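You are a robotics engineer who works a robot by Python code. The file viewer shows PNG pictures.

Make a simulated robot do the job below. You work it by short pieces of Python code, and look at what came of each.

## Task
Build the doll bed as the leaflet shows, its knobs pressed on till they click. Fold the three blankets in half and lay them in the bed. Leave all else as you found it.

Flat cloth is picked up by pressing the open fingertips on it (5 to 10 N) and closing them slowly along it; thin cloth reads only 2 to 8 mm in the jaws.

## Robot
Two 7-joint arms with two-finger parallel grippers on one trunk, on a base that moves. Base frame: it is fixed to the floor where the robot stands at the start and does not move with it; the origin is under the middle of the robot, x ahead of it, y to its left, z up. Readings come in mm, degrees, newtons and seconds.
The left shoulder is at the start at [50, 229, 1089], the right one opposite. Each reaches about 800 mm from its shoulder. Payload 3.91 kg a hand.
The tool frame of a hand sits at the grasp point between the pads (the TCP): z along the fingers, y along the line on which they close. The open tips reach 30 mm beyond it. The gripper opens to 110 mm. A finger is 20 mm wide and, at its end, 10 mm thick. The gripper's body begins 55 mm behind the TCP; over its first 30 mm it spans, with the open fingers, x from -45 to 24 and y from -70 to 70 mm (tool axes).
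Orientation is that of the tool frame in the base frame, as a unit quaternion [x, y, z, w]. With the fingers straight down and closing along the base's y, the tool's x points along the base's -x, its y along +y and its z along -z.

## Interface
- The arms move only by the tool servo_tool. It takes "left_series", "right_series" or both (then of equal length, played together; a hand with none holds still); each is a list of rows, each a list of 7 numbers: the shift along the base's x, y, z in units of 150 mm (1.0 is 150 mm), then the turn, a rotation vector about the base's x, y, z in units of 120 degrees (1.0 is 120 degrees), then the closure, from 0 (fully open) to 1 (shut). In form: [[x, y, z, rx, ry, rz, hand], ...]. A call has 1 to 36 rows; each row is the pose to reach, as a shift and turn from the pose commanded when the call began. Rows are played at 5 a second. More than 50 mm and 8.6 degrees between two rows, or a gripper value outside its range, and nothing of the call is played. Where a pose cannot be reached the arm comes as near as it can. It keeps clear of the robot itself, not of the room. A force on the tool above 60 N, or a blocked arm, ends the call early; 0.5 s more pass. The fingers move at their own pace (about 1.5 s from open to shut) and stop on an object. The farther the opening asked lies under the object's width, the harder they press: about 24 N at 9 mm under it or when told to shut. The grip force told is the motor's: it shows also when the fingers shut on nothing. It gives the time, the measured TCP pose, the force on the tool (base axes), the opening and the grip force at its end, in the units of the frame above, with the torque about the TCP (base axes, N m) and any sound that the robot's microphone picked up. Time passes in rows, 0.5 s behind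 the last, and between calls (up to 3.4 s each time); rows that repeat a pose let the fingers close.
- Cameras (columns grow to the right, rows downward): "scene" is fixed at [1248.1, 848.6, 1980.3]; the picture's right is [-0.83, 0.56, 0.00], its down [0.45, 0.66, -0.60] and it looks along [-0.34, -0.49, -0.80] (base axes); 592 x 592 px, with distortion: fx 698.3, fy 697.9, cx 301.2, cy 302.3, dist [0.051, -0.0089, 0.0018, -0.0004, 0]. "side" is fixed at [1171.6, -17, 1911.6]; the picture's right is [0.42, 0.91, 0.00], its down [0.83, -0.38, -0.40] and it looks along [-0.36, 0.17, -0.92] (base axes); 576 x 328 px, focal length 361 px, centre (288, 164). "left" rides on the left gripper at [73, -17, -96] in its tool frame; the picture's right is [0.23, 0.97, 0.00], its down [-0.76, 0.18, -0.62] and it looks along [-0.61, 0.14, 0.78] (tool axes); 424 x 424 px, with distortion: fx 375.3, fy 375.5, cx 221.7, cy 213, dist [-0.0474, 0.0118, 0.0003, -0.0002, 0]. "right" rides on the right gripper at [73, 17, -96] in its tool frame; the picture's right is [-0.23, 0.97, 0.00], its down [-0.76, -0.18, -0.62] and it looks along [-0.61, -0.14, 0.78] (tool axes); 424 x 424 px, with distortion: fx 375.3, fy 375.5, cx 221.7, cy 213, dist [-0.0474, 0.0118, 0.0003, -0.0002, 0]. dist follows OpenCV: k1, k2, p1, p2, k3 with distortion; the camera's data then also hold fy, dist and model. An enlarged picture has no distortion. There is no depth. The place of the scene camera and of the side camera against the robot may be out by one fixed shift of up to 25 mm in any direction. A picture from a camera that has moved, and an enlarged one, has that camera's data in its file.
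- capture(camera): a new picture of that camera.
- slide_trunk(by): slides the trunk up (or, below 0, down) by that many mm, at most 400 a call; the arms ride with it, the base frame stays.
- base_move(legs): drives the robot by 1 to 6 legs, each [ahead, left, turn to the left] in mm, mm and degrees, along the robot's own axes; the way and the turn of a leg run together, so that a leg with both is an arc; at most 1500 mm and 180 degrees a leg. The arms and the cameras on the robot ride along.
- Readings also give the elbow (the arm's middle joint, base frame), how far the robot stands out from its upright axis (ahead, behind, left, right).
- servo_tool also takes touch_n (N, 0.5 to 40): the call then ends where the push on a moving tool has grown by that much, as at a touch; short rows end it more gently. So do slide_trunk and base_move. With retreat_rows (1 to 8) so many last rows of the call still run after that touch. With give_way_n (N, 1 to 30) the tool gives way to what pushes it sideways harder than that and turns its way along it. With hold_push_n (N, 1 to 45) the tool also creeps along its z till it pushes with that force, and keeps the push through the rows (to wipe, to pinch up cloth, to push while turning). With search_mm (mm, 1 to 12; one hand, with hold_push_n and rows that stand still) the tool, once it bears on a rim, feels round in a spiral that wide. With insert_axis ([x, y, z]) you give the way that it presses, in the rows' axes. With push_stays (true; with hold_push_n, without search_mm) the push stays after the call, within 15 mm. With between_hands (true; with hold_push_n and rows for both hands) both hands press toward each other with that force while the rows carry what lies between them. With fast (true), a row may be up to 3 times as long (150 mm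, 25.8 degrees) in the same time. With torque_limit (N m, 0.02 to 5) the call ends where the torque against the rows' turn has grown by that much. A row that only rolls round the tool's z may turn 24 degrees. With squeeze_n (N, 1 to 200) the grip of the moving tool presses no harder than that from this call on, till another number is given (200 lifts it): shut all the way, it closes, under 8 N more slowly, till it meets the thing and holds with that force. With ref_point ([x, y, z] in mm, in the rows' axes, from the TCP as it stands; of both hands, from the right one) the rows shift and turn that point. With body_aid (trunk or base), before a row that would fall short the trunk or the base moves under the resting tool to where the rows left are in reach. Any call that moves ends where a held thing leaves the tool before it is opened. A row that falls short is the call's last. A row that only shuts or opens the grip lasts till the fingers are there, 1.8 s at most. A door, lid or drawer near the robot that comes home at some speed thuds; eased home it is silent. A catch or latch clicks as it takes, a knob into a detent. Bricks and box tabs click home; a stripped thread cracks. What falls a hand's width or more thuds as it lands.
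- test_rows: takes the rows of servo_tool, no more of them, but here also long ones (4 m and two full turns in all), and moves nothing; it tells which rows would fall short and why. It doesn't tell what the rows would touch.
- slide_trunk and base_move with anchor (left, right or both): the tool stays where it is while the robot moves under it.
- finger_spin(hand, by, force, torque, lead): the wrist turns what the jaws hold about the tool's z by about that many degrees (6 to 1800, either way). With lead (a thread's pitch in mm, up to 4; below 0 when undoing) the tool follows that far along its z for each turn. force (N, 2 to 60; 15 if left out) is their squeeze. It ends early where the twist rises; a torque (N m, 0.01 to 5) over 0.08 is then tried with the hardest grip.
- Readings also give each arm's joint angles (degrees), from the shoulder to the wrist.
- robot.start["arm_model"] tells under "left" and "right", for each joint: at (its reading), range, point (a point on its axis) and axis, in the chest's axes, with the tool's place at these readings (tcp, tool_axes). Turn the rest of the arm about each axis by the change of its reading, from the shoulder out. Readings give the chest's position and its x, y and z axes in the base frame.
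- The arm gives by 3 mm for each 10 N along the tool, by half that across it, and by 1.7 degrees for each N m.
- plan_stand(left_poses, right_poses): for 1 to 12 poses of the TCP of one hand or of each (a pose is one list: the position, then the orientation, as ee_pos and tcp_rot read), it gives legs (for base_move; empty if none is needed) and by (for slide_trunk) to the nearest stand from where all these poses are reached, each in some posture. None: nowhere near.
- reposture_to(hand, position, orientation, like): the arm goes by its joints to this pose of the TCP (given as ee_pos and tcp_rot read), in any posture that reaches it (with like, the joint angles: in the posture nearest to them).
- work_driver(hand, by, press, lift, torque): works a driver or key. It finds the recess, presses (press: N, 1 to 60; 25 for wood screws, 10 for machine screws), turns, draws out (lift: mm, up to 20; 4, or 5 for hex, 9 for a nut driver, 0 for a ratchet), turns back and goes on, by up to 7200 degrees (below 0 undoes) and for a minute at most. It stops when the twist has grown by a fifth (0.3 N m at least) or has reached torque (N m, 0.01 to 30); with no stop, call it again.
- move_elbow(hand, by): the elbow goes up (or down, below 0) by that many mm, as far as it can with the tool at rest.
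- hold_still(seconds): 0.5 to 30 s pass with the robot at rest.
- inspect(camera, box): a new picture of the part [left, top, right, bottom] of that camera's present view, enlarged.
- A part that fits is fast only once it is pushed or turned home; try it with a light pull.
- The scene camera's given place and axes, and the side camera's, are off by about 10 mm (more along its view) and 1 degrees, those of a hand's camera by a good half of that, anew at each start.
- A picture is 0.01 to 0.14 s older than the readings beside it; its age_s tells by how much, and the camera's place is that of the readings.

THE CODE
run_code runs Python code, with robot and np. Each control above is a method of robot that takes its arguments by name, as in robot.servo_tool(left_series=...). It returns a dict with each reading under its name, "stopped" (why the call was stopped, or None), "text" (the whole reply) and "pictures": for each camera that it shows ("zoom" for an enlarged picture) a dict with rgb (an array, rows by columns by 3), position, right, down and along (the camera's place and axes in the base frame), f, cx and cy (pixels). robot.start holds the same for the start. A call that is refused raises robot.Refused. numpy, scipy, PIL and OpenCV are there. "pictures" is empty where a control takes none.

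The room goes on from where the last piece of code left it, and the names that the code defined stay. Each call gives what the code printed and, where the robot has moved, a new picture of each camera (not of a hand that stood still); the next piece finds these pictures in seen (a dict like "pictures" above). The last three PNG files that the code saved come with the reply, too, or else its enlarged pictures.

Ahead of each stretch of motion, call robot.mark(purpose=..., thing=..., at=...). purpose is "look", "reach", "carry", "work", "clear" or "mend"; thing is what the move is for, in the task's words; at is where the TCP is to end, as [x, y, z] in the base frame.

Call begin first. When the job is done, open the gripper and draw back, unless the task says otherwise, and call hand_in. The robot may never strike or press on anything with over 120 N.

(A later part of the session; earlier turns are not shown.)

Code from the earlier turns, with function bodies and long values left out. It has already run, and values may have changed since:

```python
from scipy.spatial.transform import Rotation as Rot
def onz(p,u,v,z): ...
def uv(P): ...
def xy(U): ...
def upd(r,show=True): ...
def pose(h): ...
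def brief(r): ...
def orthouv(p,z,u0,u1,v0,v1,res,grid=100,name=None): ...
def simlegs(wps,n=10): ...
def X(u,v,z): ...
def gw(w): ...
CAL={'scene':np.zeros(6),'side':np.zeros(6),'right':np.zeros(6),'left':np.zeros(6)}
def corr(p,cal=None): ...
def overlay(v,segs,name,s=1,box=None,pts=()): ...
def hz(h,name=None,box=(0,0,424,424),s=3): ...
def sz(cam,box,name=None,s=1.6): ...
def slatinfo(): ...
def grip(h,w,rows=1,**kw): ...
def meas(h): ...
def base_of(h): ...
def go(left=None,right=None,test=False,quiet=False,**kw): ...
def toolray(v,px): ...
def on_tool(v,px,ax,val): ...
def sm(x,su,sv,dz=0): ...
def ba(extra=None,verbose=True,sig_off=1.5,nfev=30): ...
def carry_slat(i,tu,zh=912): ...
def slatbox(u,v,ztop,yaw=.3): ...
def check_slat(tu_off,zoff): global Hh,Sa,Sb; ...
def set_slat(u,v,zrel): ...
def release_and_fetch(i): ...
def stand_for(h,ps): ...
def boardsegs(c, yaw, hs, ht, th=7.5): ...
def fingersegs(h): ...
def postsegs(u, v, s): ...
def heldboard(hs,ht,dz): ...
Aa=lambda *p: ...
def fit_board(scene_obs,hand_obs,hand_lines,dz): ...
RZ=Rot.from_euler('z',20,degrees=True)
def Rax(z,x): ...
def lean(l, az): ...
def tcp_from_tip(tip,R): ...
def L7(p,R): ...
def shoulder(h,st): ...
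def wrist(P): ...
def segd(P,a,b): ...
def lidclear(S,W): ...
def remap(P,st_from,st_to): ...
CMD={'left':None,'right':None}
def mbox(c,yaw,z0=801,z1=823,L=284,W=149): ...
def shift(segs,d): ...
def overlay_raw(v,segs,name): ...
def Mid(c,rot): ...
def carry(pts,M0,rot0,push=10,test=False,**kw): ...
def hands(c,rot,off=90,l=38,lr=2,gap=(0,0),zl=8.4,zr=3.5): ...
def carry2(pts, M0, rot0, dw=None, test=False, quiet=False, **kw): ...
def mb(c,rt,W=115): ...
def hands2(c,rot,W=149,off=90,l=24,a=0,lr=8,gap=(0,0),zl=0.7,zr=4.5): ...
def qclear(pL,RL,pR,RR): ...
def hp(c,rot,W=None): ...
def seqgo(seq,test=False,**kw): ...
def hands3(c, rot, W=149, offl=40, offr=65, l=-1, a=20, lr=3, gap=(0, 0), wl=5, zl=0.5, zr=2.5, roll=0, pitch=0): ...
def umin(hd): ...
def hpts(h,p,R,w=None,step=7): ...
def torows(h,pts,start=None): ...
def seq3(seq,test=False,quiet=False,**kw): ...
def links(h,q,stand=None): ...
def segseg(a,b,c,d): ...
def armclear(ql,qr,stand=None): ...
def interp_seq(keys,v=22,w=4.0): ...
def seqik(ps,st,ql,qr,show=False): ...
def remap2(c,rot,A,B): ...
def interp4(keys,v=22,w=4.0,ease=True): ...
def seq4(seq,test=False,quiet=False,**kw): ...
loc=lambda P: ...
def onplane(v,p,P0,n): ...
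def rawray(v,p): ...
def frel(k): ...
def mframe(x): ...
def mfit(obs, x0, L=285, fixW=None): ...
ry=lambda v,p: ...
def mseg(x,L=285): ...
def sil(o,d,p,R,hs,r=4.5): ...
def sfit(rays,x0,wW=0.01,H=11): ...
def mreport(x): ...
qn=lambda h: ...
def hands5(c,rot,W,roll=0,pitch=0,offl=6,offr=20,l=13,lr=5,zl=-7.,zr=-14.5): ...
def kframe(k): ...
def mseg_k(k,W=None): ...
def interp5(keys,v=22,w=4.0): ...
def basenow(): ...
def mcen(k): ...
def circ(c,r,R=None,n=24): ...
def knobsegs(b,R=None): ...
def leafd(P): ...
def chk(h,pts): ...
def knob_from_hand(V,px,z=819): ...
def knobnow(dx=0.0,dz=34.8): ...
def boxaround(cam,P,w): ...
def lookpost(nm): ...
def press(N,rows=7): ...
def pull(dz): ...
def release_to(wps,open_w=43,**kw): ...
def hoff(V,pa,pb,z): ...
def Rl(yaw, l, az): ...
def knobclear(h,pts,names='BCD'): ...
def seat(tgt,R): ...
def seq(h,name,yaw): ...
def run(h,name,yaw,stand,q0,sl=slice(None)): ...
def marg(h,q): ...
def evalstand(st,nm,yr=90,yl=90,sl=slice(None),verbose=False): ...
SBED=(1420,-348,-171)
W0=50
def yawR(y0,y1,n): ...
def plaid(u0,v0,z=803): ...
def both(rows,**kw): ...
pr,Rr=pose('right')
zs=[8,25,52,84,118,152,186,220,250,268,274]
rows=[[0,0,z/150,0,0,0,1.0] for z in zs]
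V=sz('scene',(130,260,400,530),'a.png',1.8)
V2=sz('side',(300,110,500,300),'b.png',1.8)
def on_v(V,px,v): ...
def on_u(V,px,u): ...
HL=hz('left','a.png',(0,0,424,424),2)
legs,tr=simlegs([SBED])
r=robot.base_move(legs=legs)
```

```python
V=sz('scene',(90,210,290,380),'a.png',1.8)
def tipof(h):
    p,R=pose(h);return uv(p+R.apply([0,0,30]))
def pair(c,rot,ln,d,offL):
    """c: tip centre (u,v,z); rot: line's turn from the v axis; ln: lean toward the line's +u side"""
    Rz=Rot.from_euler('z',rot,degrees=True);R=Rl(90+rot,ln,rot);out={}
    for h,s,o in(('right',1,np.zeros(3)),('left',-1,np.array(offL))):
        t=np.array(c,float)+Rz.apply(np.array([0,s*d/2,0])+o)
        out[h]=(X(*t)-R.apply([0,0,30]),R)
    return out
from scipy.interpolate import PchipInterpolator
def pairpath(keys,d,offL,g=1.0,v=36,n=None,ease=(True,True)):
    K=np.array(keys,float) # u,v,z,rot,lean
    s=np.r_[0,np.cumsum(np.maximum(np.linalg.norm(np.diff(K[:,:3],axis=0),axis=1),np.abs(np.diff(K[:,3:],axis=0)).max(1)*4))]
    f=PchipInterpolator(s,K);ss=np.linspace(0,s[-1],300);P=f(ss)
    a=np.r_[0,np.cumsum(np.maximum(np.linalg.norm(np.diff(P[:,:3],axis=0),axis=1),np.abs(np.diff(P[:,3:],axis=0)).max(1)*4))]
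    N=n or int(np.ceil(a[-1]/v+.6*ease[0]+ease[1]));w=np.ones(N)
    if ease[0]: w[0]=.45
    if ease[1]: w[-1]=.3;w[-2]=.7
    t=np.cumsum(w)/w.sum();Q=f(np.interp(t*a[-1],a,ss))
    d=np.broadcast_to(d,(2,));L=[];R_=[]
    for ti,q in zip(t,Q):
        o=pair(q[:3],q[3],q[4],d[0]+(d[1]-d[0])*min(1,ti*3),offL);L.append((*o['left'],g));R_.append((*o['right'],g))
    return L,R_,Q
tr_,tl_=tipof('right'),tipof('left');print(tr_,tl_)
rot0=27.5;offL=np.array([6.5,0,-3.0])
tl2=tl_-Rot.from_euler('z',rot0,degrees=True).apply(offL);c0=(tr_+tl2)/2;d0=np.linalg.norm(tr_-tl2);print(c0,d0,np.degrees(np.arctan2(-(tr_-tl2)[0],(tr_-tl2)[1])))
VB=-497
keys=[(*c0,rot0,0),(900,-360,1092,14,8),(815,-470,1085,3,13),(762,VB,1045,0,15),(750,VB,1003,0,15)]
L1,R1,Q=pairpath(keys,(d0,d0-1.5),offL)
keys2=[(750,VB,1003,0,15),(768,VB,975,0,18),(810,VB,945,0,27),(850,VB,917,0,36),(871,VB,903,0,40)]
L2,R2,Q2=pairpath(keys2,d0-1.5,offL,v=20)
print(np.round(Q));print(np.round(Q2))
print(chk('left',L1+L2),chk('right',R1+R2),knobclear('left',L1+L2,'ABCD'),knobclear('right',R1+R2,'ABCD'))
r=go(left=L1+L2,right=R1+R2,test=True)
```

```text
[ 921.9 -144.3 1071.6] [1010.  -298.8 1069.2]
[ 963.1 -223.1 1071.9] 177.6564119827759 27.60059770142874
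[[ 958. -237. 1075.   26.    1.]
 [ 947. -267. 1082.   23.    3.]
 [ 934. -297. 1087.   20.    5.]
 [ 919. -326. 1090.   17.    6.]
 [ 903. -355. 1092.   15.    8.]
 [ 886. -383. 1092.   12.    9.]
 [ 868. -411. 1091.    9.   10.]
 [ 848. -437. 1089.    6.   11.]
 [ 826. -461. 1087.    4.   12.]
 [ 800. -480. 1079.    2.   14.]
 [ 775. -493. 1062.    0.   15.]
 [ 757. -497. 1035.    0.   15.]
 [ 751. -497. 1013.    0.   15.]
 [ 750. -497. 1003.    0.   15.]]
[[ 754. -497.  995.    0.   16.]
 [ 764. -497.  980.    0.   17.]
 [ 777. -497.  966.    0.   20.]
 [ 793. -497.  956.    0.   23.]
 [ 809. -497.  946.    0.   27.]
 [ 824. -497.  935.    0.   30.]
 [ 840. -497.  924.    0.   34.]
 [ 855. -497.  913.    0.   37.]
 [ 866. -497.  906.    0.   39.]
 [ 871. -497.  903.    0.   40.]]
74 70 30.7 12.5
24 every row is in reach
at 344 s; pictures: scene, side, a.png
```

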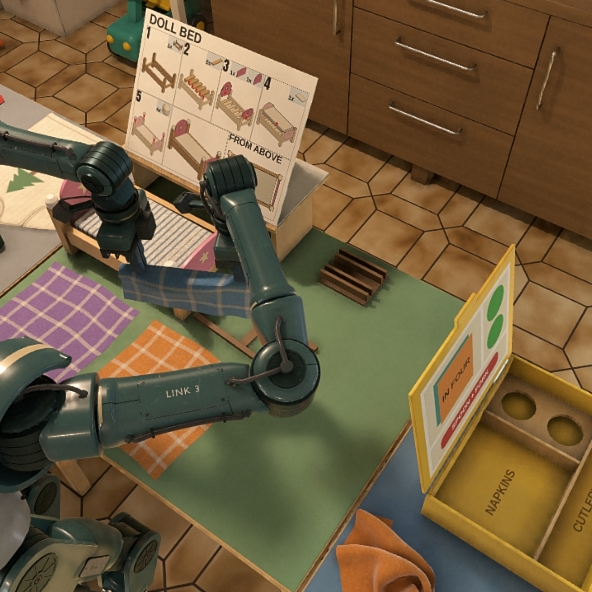

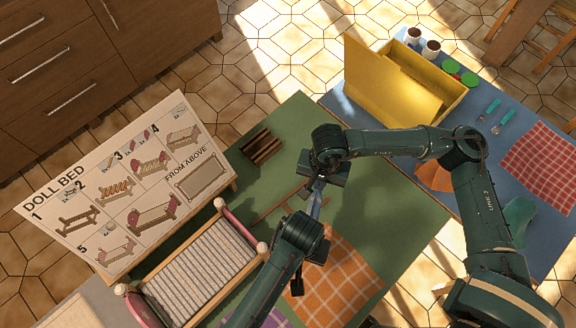

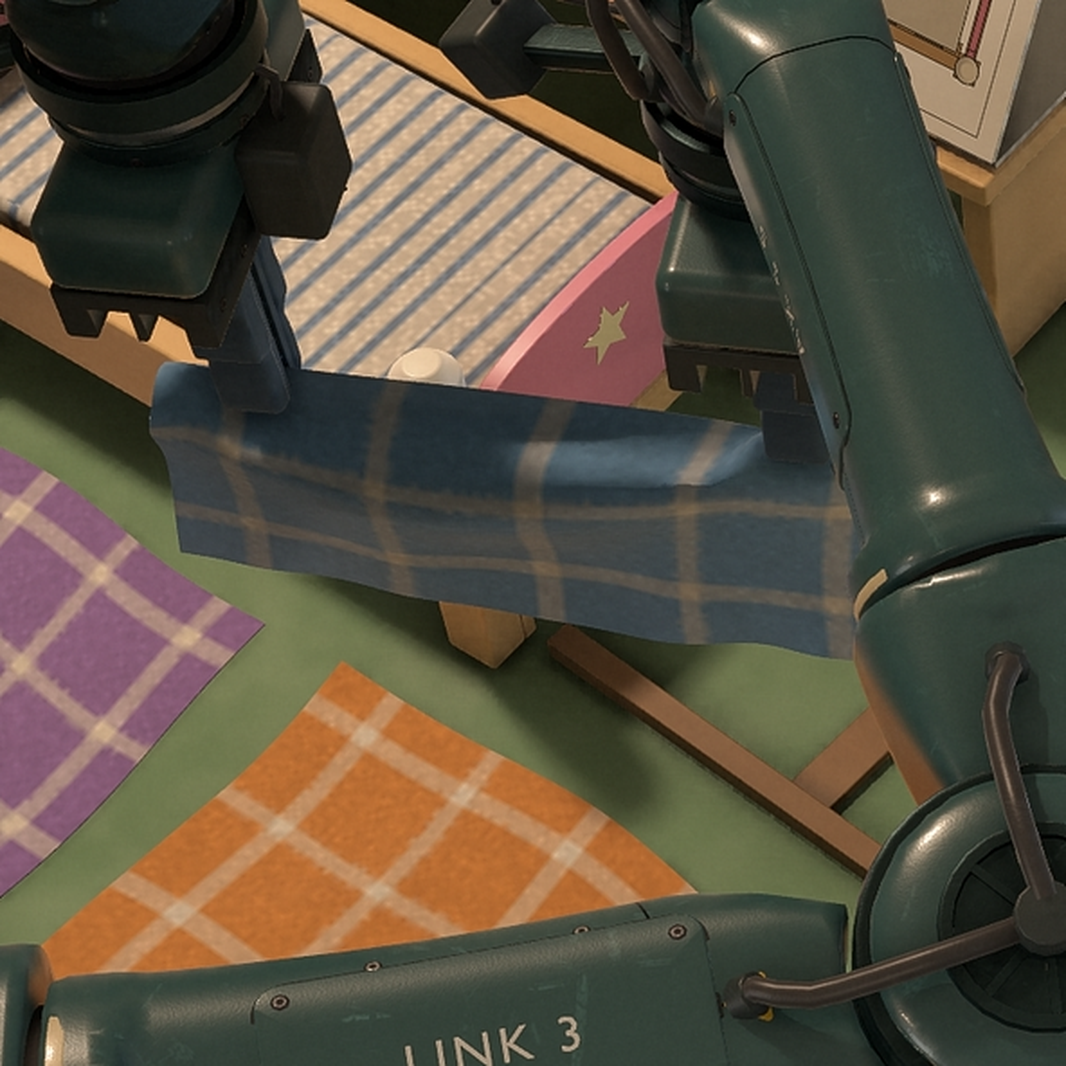

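```python
nrm=Rot.from_euler('z',rot0,degrees=True).apply([1,0,0])
for px in[(182,551),(400,594),(560,622),(700,644),(840,657),(530,398)]:
    o,d=ry(V,px);o=RZ.inv().apply(o);d=RZ.inv().apply(d)
    print(px,[np.round(o+d*((c0+k*nrm-o)@nrm)/(d@nrm)) for k in(0,8)])
VB=-500
keys=[(*c0,rot0,0),(900,-360,1092,14,8),(815,-472,1085,3,13),(762,VB,1045,0,15),(750,VB,1003,0,15)]
L1,R1,Q=pairpath(keys,(d0,d0-1.5),offL)
for h in('left','right'): CMD[h]=None
robot.mark(purpose='carry',thing='blue blanket',at=[float(x) for x in R1[-1][0]])
r=go(left=L1,right=R1)
V=sz('scene',(30,90,270,330),'a.png',1.8)
```

```text
(182, 551) [array([1026., -344.,  974.]), array([1031., -336.,  985.])]
(400, 594) [array([ 992., -279.,  961.]), array([ 998., -272.,  973.])]
(560, 622) [array([ 967., -231.,  954.]), array([ 973., -224.,  966.])]
(700, 644) [array([ 945., -188.,  949.]), array([ 951., -182.,  961.])]
(840, 657) [array([ 923., -146.,  950.]), array([ 929., -140.,  961.])]
(530, 398) [array([ 964., -224., 1074.]), array([ 969., -218., 1085.])]
t=347.7 stopped=None
 left uv[ 764.5 -588.5 1028.7] zax[-0.258, 0.002, -0.966] yax[-0.966, 0.003, 0.258] F[-0.2  2.1 -0.5] T[0.11, 0.04, 0.02] w1.9 gf24.4 q[ 88  10 -87  37  82 -76 -71] elb[1104.7 -663.9 1215.1]
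 right uv[ 758.  -413.6 1032.4] zax[-0.254, -0.004, -0.967] yax[-0.967, -0.002, 0.254] F[ 0.8 -2.7  0.1] T[-0.08, 0.06, 0.03] w1.9 gf24.0 q[  86   -5  -80   30 -111   81  -46] elb[1038.9 -221.8 1210. ]
 base uv[1415.  -345.7] hd -171.3 chest z 1226
 left joints allow a turn about the tool's z of: [100.0, -240.0] | right joints allow a turn about the tool's z of: [220.0, -120.0] | stops so far: 1
at 349 s; pictures: scene, right, left, side, a.png
```

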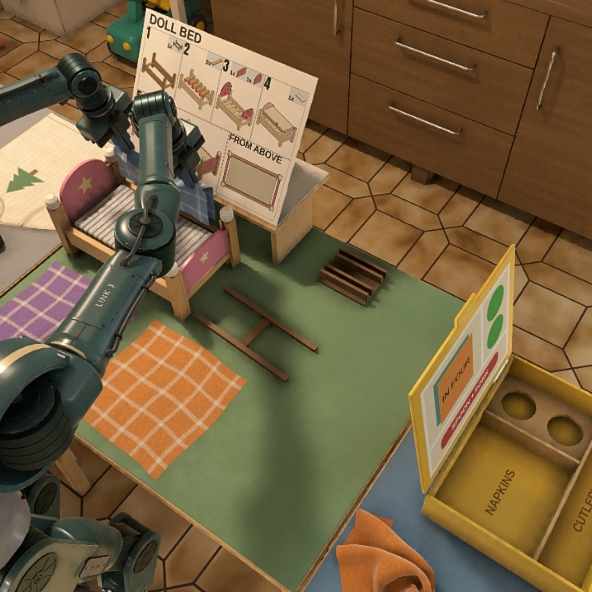

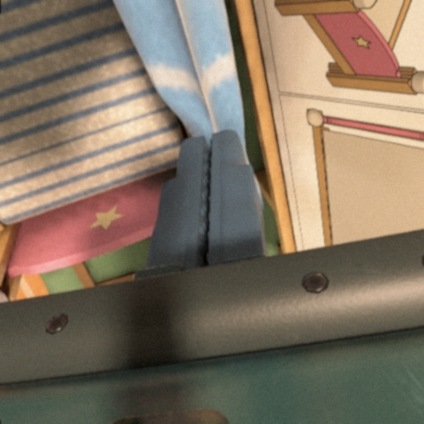

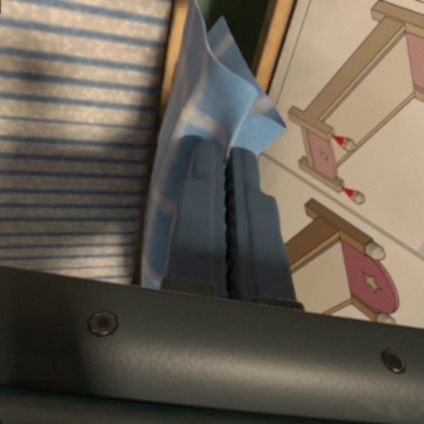

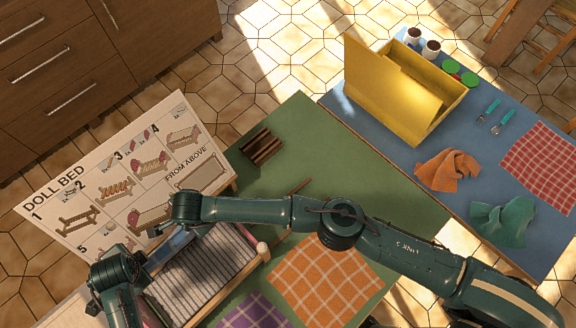

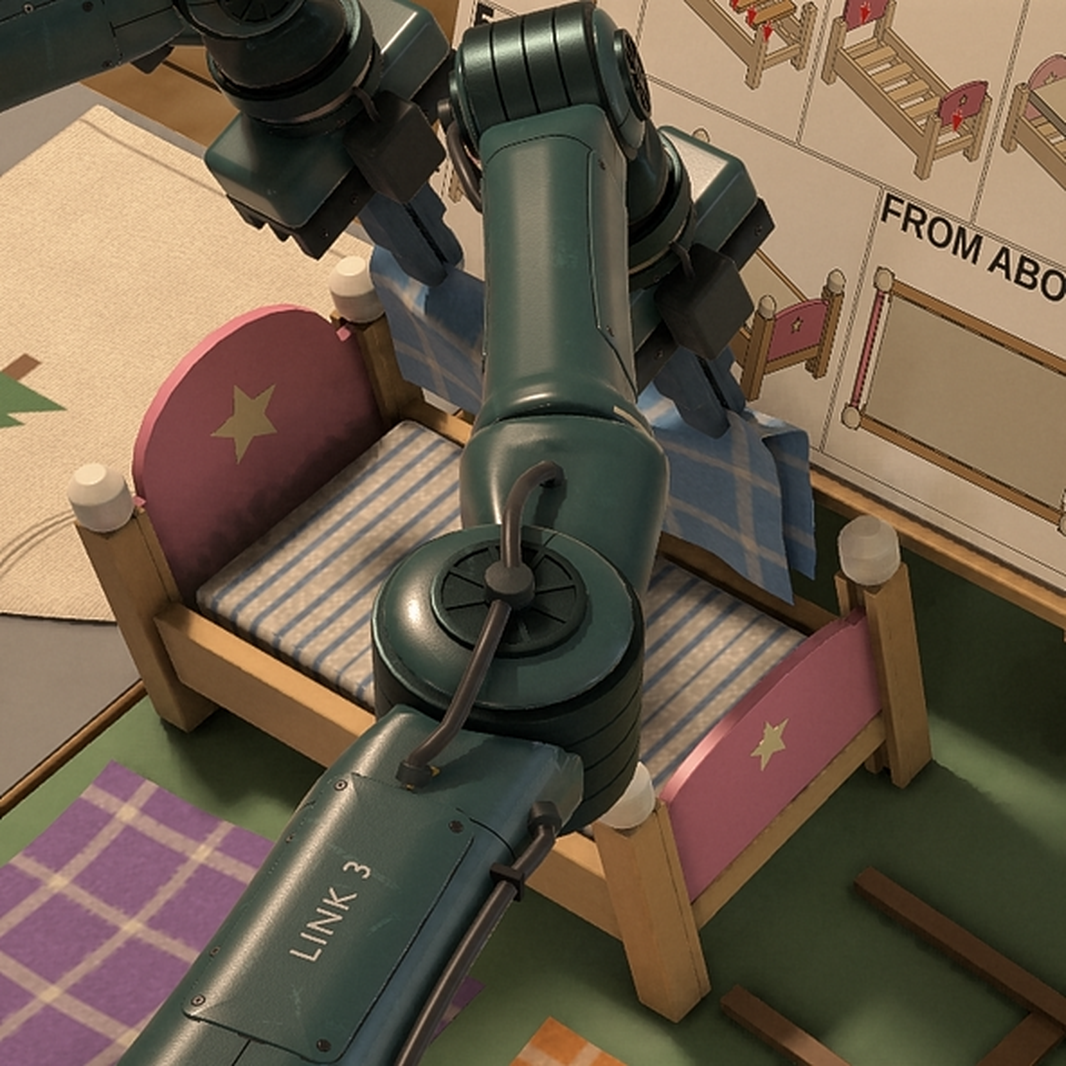

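```python
keys2=[(750,VB,1003,0,15),(767,VB,990,0,17),(790,VB,972,0,22),(818,VB,949,0,28),(850,VB,920,0,36),(872,VB,903,0,40)]
L2,R2,Q2=pairpath(keys2,d0-2.5,offL,v=17)
print(knobclear('left',L2,'ABCD'),knobclear('right',R2,'ABCD'))
robot.mark(purpose='carry',thing='blue blanket',at=[float(x) for x in R2[-1][0]])
r=go(left=L2,right=R2)
V=sz('scene',(30,120,270,360),'a.png',1.8)
V2=sz('side',(100,180,320,328),'b.png',1.8)
```

```text
32.1 16.3
t=351.4 stopped=None
 left uv[ 897.9 -586.4  923.6] zax[-0.644, -0.003, -0.765] yax[-0.765, -0.004, 0.644] F[-0.3  1.5 -0.4] T[0.06, 0.08, -0.04] w1.9 gf24.3 q[ 74  42 -99 102  34 -55 -17] elb[1201.8 -808.7 1157. ]
 right uv[ 891.3 -412.8  926. ] zax[-0.638, -0.004, -0.77] yax[-0.77, -0.008, 0.638] F[ 0.9 -2.5  0.1] T[-0.04, 0.09, 0.07] w1.9 gf23.9 q[  73   14  -98   91 -147   81    6] elb[1037.7 -119.1 1134. ]
 base uv[1415.  -345.7] hd -171.3 chest z 1225
 left joints allow a turn about the tool's z of: [190.0, -260.0] | right joints allow a turn about the tool's z of: [180.0, -210.0] | stops so far: 1
at 351 s; pictures: scene, right, left, side, a.png, b.png
```

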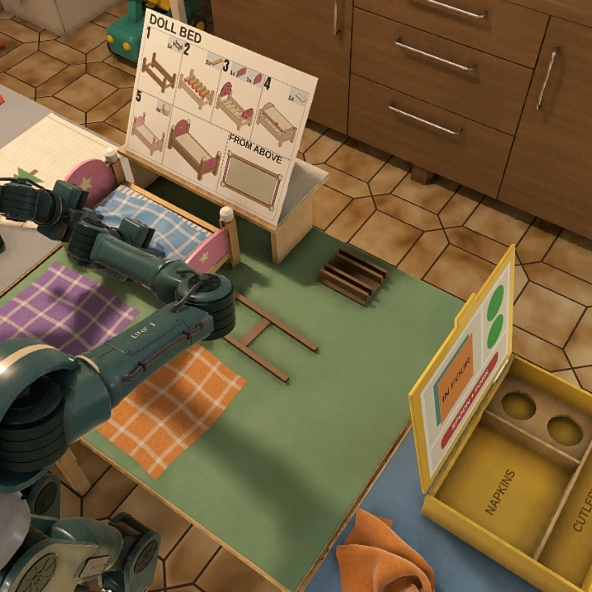

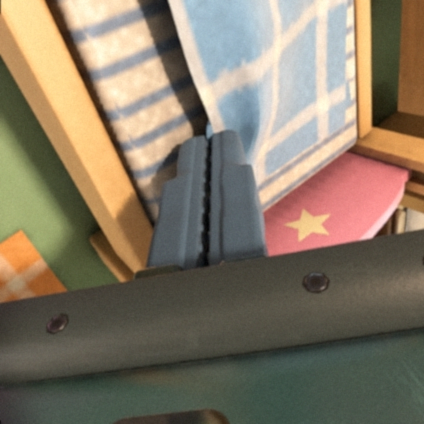

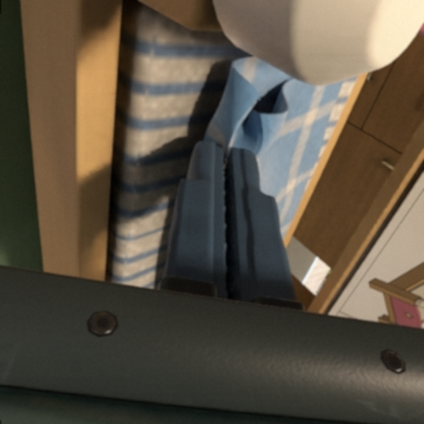

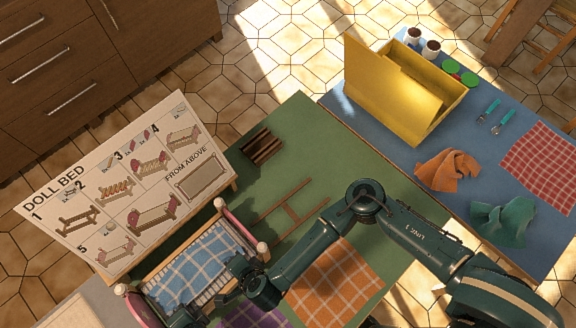

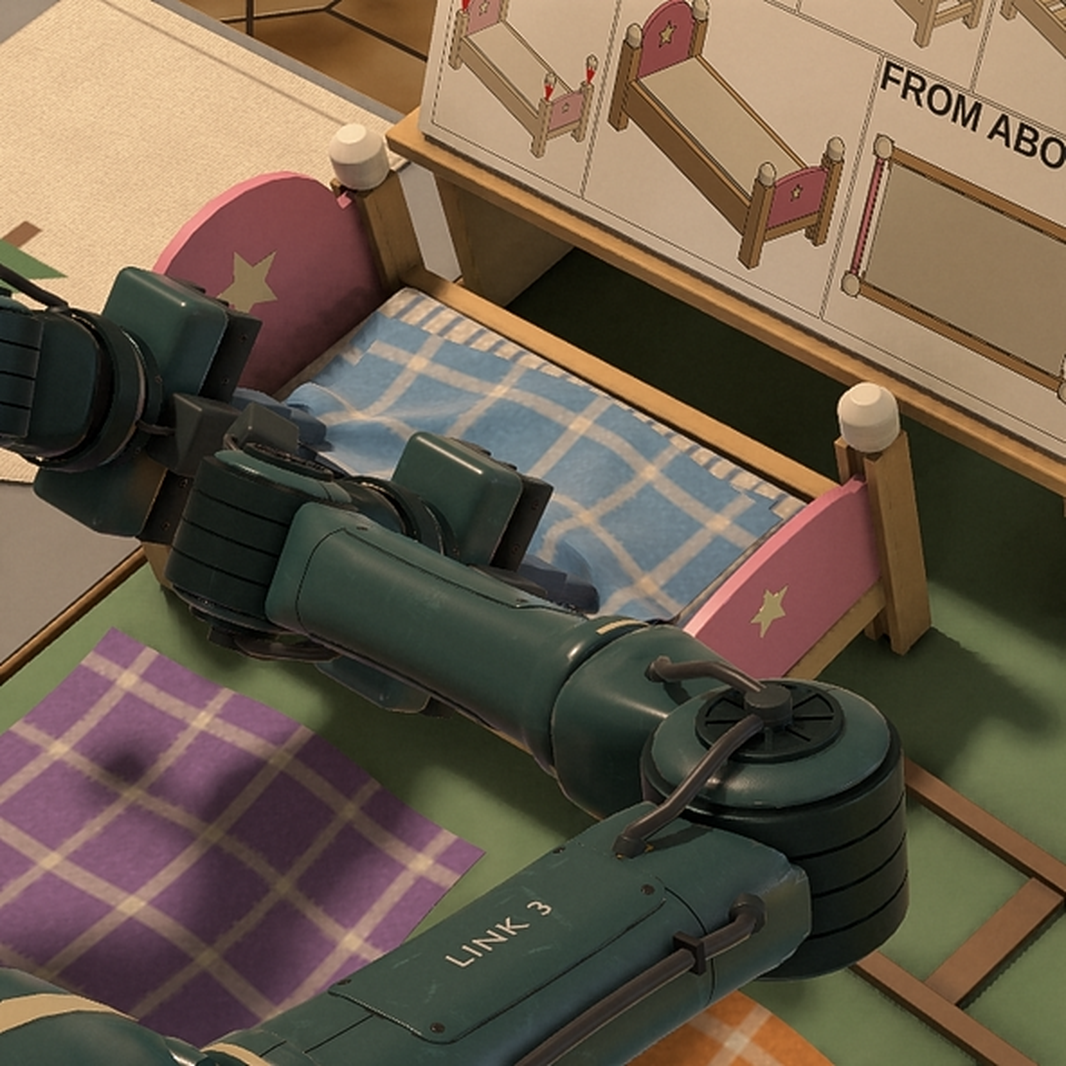

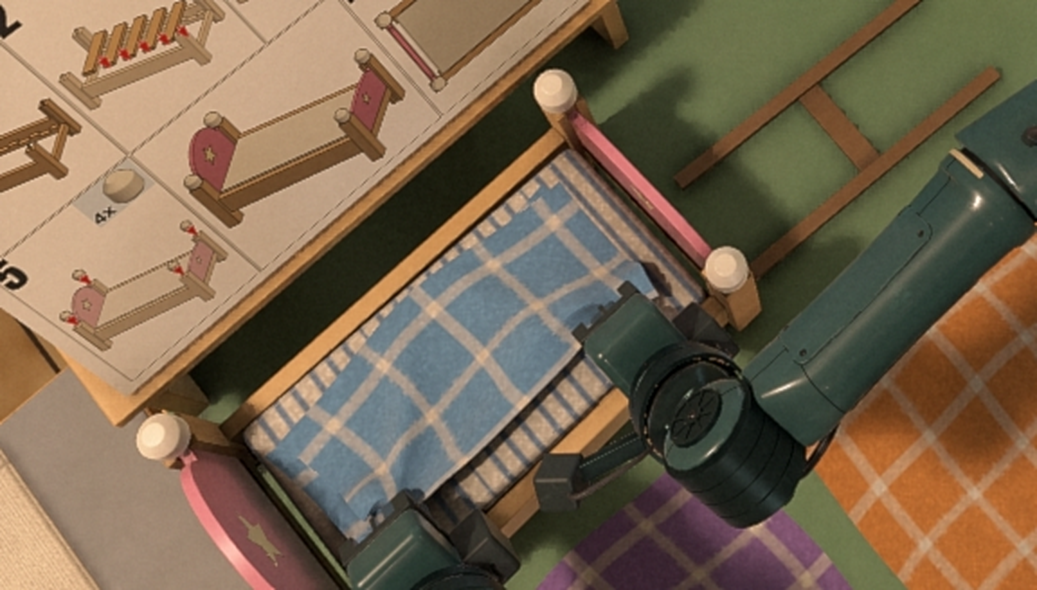

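```python
def bedview(z=886,name='a.png',name2='b.png'):
    A=sz('side',(115,195,285,328),None,2.5);orthouv(corr(A),z,725,945,-680,-320,0.33,grid=50,name=name)
    B=sz('scene',(50,160,250,310),None,2.5);orthouv(corr(B),z,725,945,-680,-320,0.33,grid=50,name=name2)
    return A,B
A,B=bedview()
```

```text
at 351 s; pictures: a.png, b.png
```

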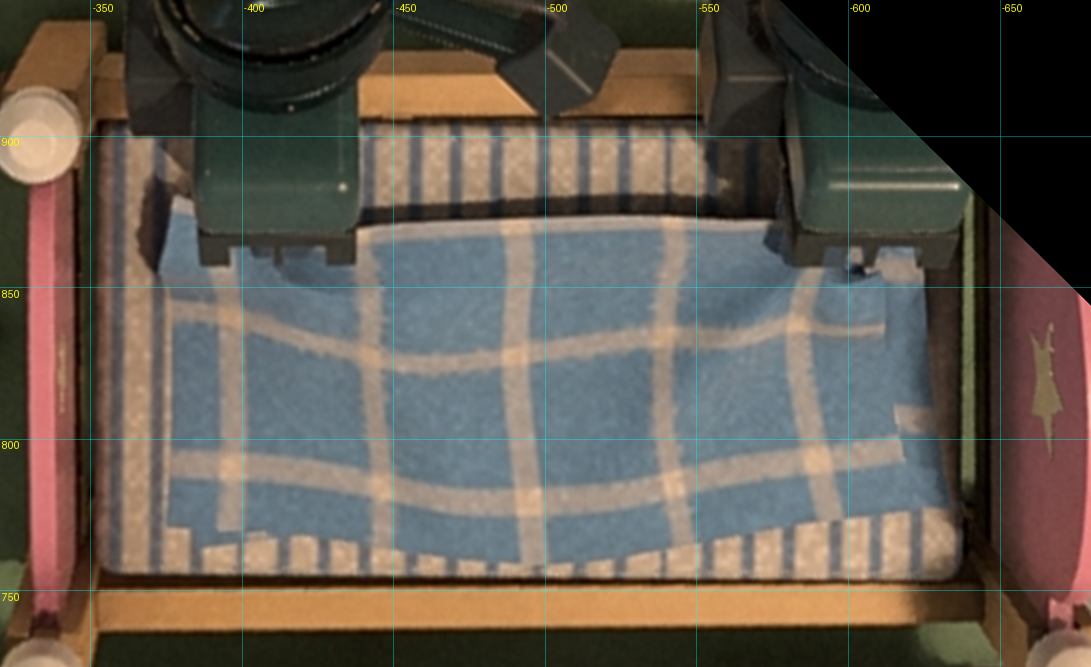

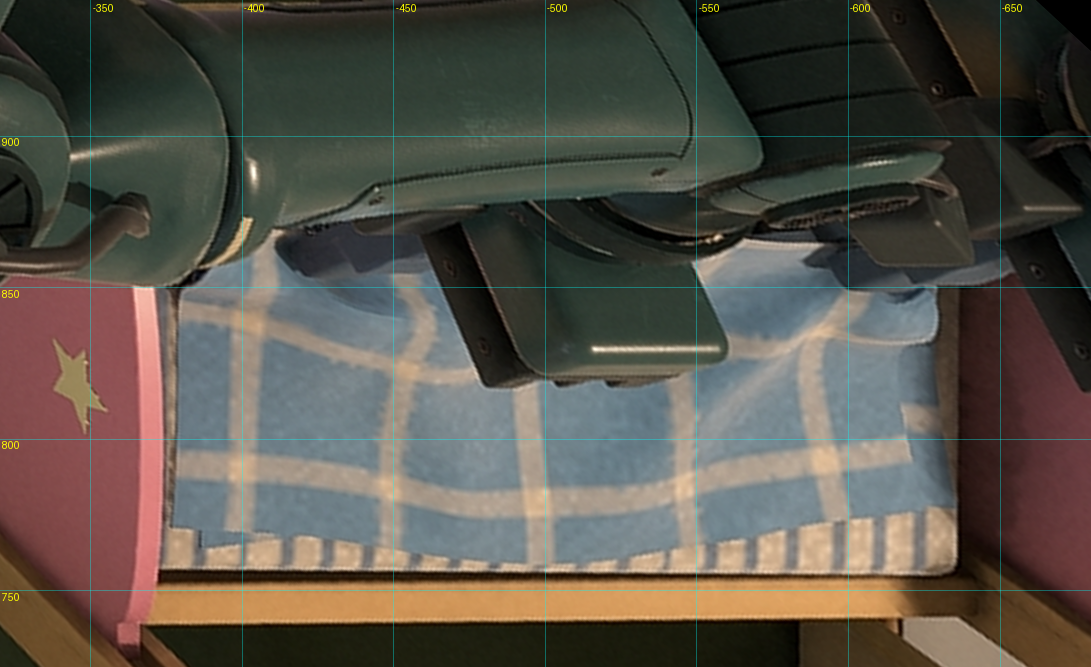

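```python
dd=d0-2.5
o=pair((876,VB,903),0,40,dd,offL);o2=pair((879,VB,903),0,40,dd,offL)
for h in('left','right'): CMD[h]=None
robot.mark(purpose='carry',thing='blue blanket',at=[float(x) for x in o2['right'][0]])
r=go(left=[(*o['left'],1.0),(*o2['left'],1.0)],right=[(*o['right'],1.0),(*o2['right'],1.0)],quiet=True)
robot.mark(purpose='clear',thing='blue blanket',at=[float(x) for x in o2['right'][0]+o2['right'][1].apply([0,0,-50])])
r=both([[0,0,0,0,0,0,gw(17)]])
A,B=bedview()
```

```text
t=353.0 stopped=None
 left uv[ 904.8 -588.9  923. ] zax[-0.644, 0.002, -0.765] yax[-0.765, -0.003, 0.644] F[-0.4 -0.2 -0.5] T[-0.04, 0.05, 0.04] w16.8 gf0.0 q[ 74  43 -99 104  34 -55 -17] elb[1207.7 -813.1 1157.1]
 right uv[ 898.1 -411.8  926.1] zax[-0.649, 0.003, -0.761] yax[-0.761, 0.004, 0.649] F[ 0.8 -0.4 -0.4] T[0.01, 0.14, -0.01] w16.8 gf0.2 q[  73   14  -98   93 -148   82    8] elb[1038.2 -118.3 1133. ]
 base uv[1415.  -345.7] hd -171.3 chest z 1225
 left joints allow a turn about the tool's z of: [190.0, -260.0] | right joints allow a turn about the tool's z of: [180.0, -210.0] | stops so far: 1
at 353 s; pictures: scene, right, left, side, a.png, b.png
```

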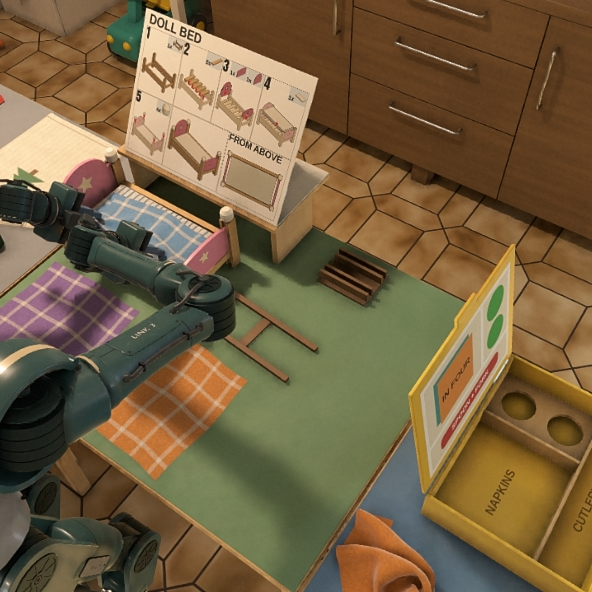

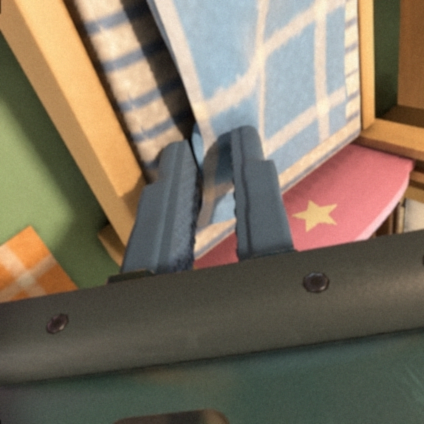

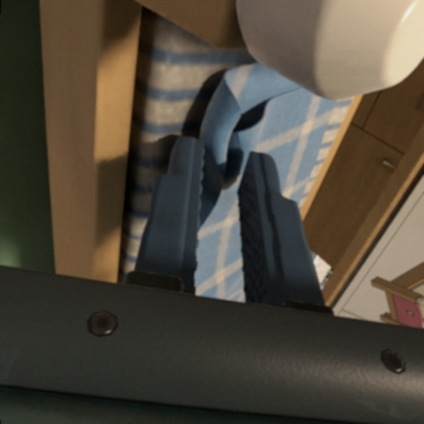

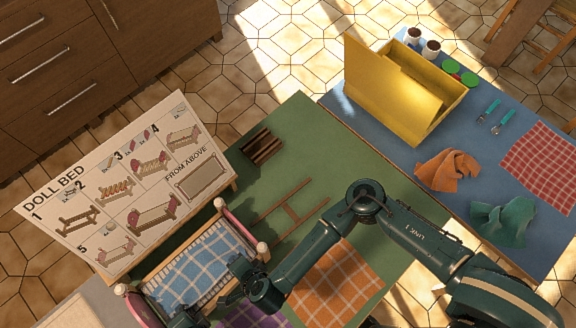

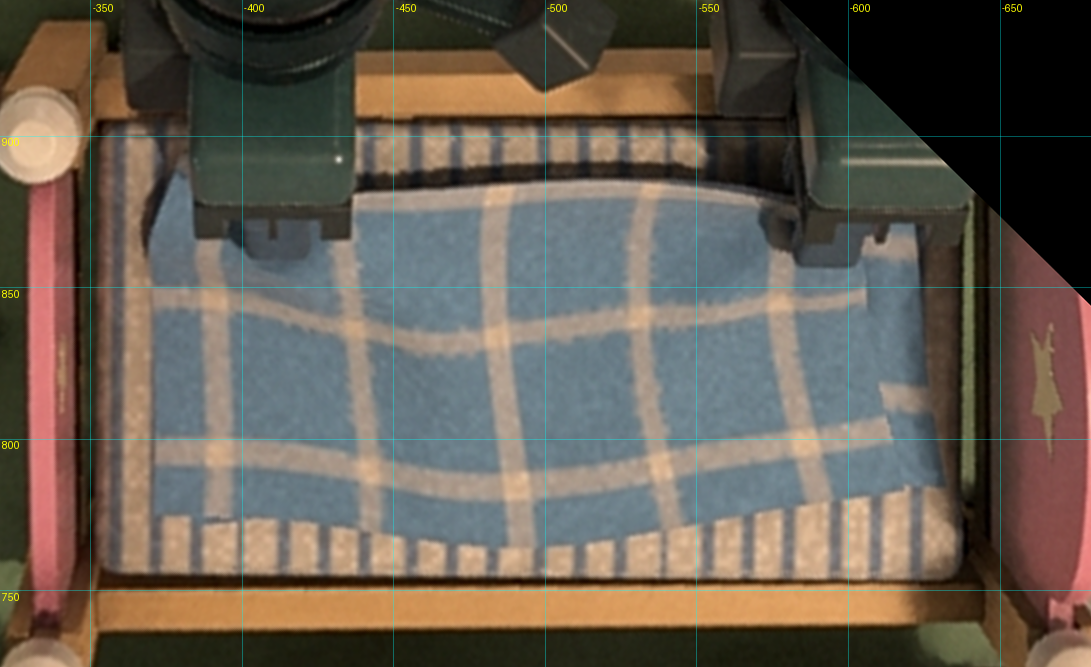

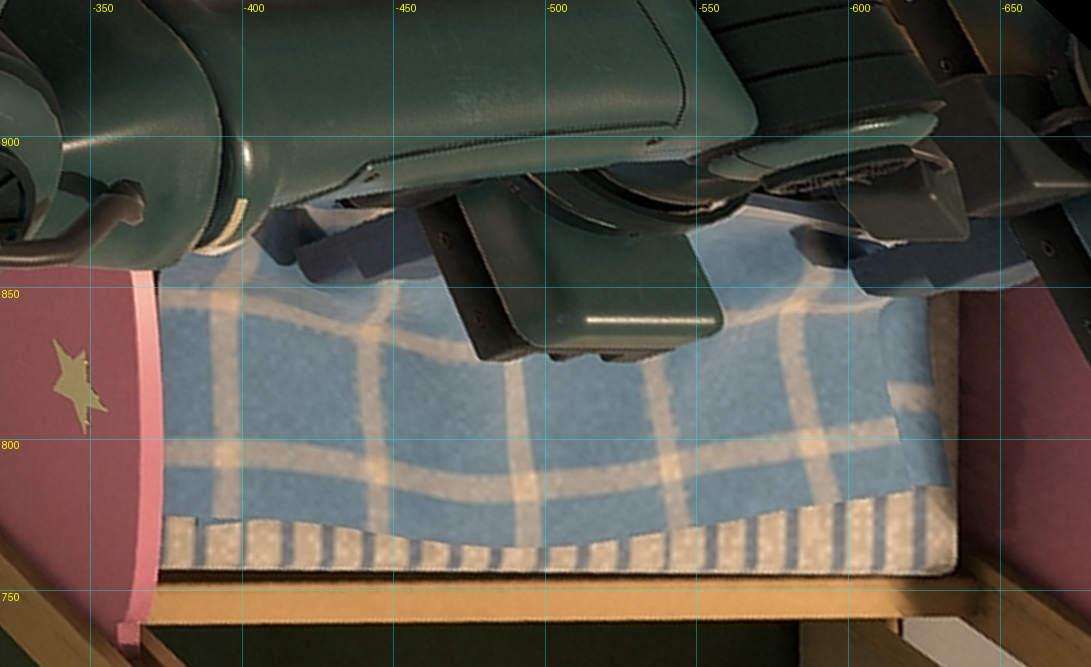

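```python
def to_blanket(c_from,d_from,cu,cv,rot=0,offL2=(5,1,-3.5),via=None):
    u0,v0,z0=c_from
    keys=[(u0,v0,z0,0,40),(u0+33,v0,z0+39,0,40)]+(via or [(985,v0+(cv-v0)*.45,z0+47,rot*.4,22),(cu-22,cv+(v0-cv)*.06,888,rot,5)])+[(cu,cv,830,rot,0)]
    L,R_,Q=pairpath(keys,(d_from,d_from),offL,v=34)
    N=len(L);out=([],[])
    for i,q in enumerate(Q):
        s=np.clip((i-1)/(N-3),0,1);o=pair(q[:3],q[3],q[4],d_from+(180-d_from)*s,offL+(np.array(offL2)-offL)*s)
        g=gw(17+(W0-17)*np.clip((i-1)/4,0,1));out[0].append((*o['left'],g));out[1].append((*o['right'],g))
    return out[0],out[1],Q
L3,R3,Q=to_blanket((879,VB,903),dd,1084,-533)
print(np.round(Q));print(knobclear('left',L3,'ABCD'),knobclear('right',R3,'ABCD'))
t=go(left=L3,right=R3,test=True)
if 'every row' in t['text']:
    robot.mark(purpose='reach',thing='purple blanket',at=[float(x) for x in X(1084,-443,832)])
    r=go(left=L3,right=R3)
    A,B=bedview(name2='x.png')
    HR=hz('right',None,(0,0,424,424),2);overlay(HR,fingersegs('right')+plaid(1084,-533),'b.png')
    HL=hz('left',None,(0,0,424,424),2);overlay(HL,fingersegs('left')+plaid(1084,-533),'c.png')
    orthouv(corr(A),886,725,945,-680,-320,0.33,grid=50,name='a.png')
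```

```text
[[ 886. -500.  916.    0.   40.]
 [ 906. -500.  939.    0.   40.]
 [ 937. -503.  947.    0.   36.]
 [ 964. -510.  949.    0.   28.]
 [ 992. -516.  949.    0.   20.]
 [1020. -523.  936.    0.   14.]
 [1043. -528.  914.    0.    9.]
 [1061. -531.  889.    0.    5.]
 [1075. -532.  860.    0.    2.]
 [1082. -533.  839.    0.    0.]
 [1084. -533.  830.    0.    0.]]
40.6 27.4
11 every row is in reach
t=355.8 stopped=None
 left uv[1089.  -621.3  855.9] zax[0.004, -0.002, -1.0] yax[-1.0, 0.001, -0.004] F[-0.  -0.4 -0.3] T[0.05, -0.01, 0.01] w49.7 gf0.0 q[  74   53 -106  114   68  -69  -32] elb[1250.  -845.7 1163. ]
 right uv[1084.3 -443.   859.5] zax[0.0, 0.003, -1.0] yax[-1.0, 0.001, -0.0] F[ 0.3 -0.3 -0.2] T[0.03, 0.04, 0.0] w49.9 gf0.1 q[  60    9  -91   96 -120   88    7] elb[1065.9 -144.1 1071. ]
 base uv[1415.  -345.7] hd -171.3 chest z 1226
 left joints allow a turn about the tool's z of: [140.0, -210.0] | right joints allow a turn about the tool's z of: [190.0, -180.0] | stops so far: 1
at 356 s; pictures: scene, right, left, side, b.png, c.png, a.png
```

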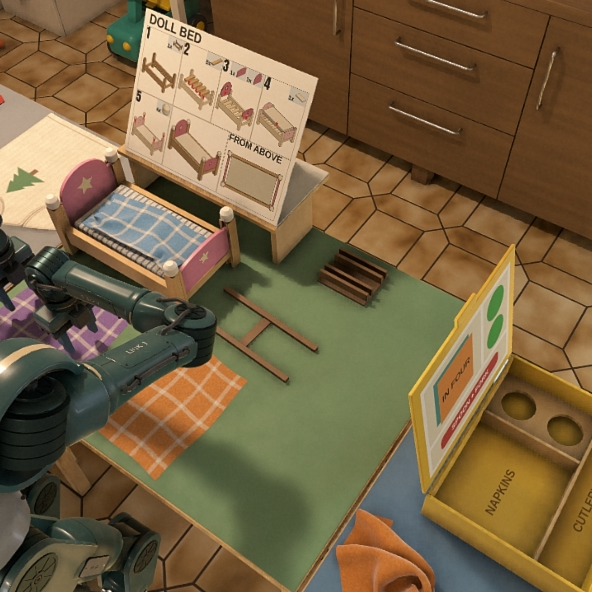

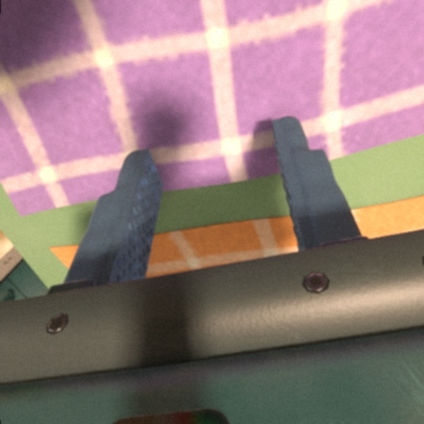

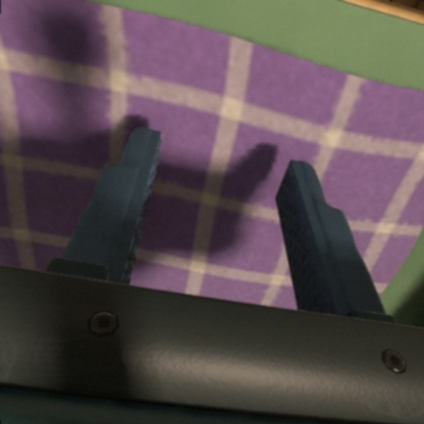

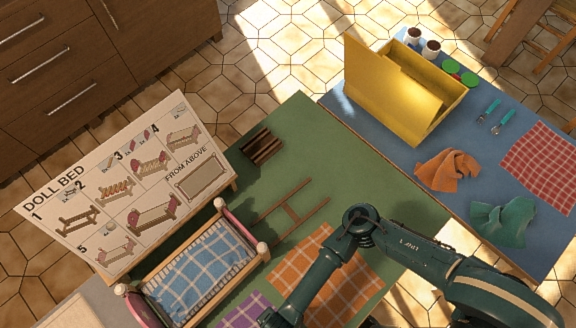

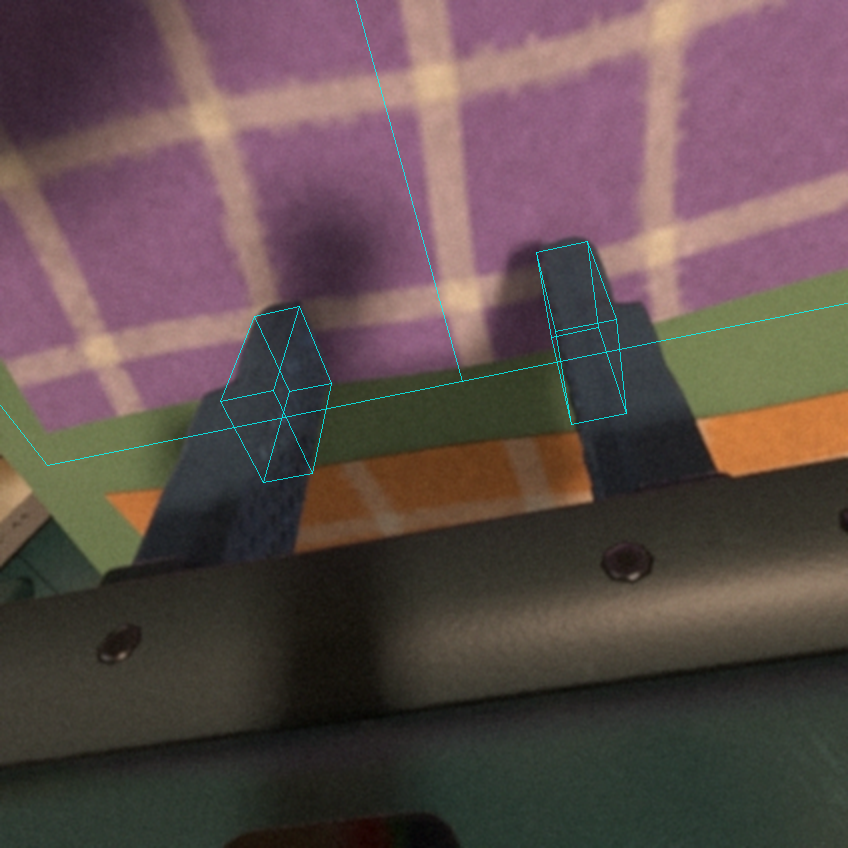

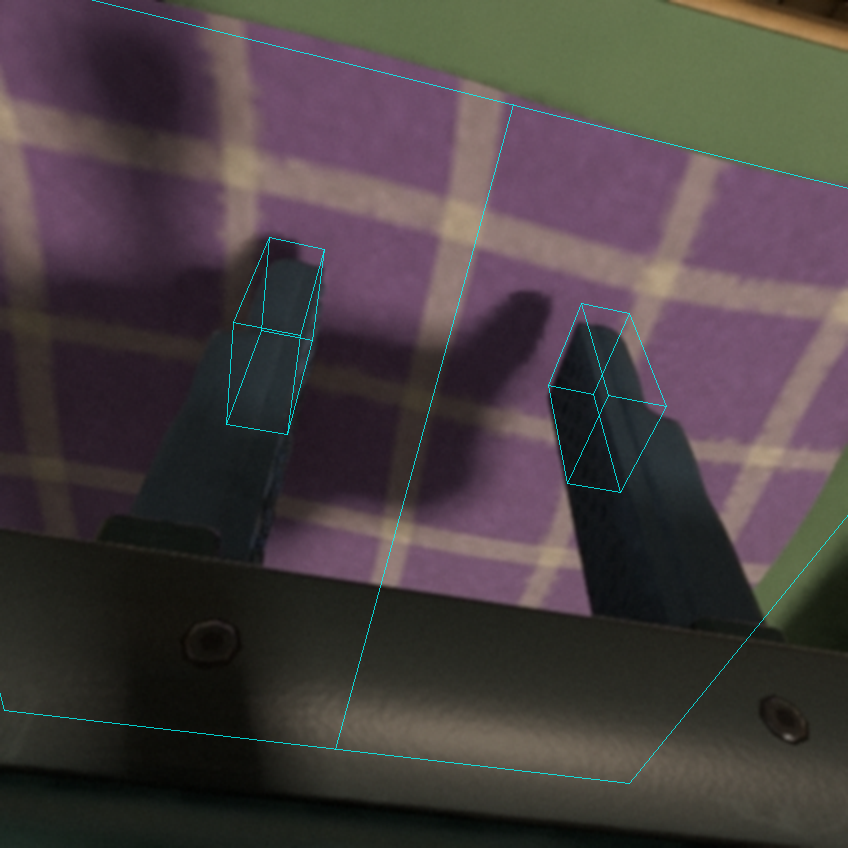

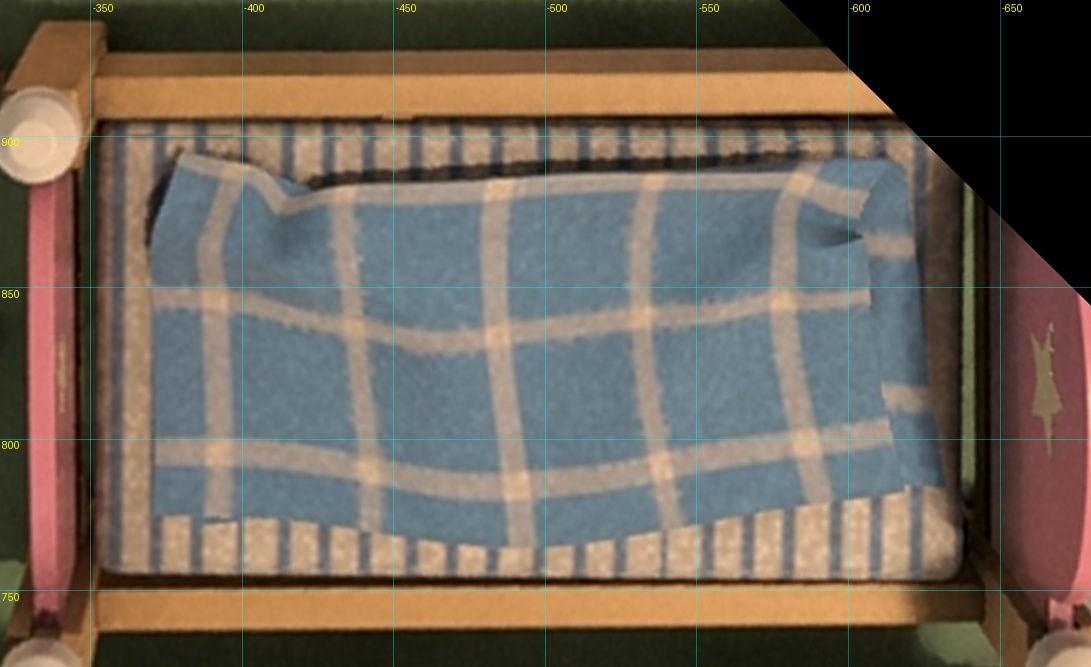

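```python
for px in[(461,296),(435,80),(478,362),(448,200)]: print('R',px,uv(onz(corr(HR),*px,802.5)))
for px in[(457,220),(415,403),(483,85),(395,530)]: print('L',px,uv(onz(corr(HL),*px,799)))
V=sz('scene',(50,170,240,300),'a.png',1.8)
print(CAL['left'])
```

```text
R (461, 296) [1078.8 -432.8  802.5]
R (435, 80) [1072.8 -482.3  802.5]
R (478, 362) [1078.8 -412.7  802.5]
R (448, 200) [1076.2 -457.2  802.5]
L (457, 220) [1088.6 -631.5  799. ]
L (415, 403) [1087.5 -581.   799. ]
L (483, 85) [1090.2 -659.2  799. ]
L (395, 530) [1083.7 -533.2  799. ]
[ 0.  0. -0. -0.  0. -0.]
at 356 s; pictures: a.png
```

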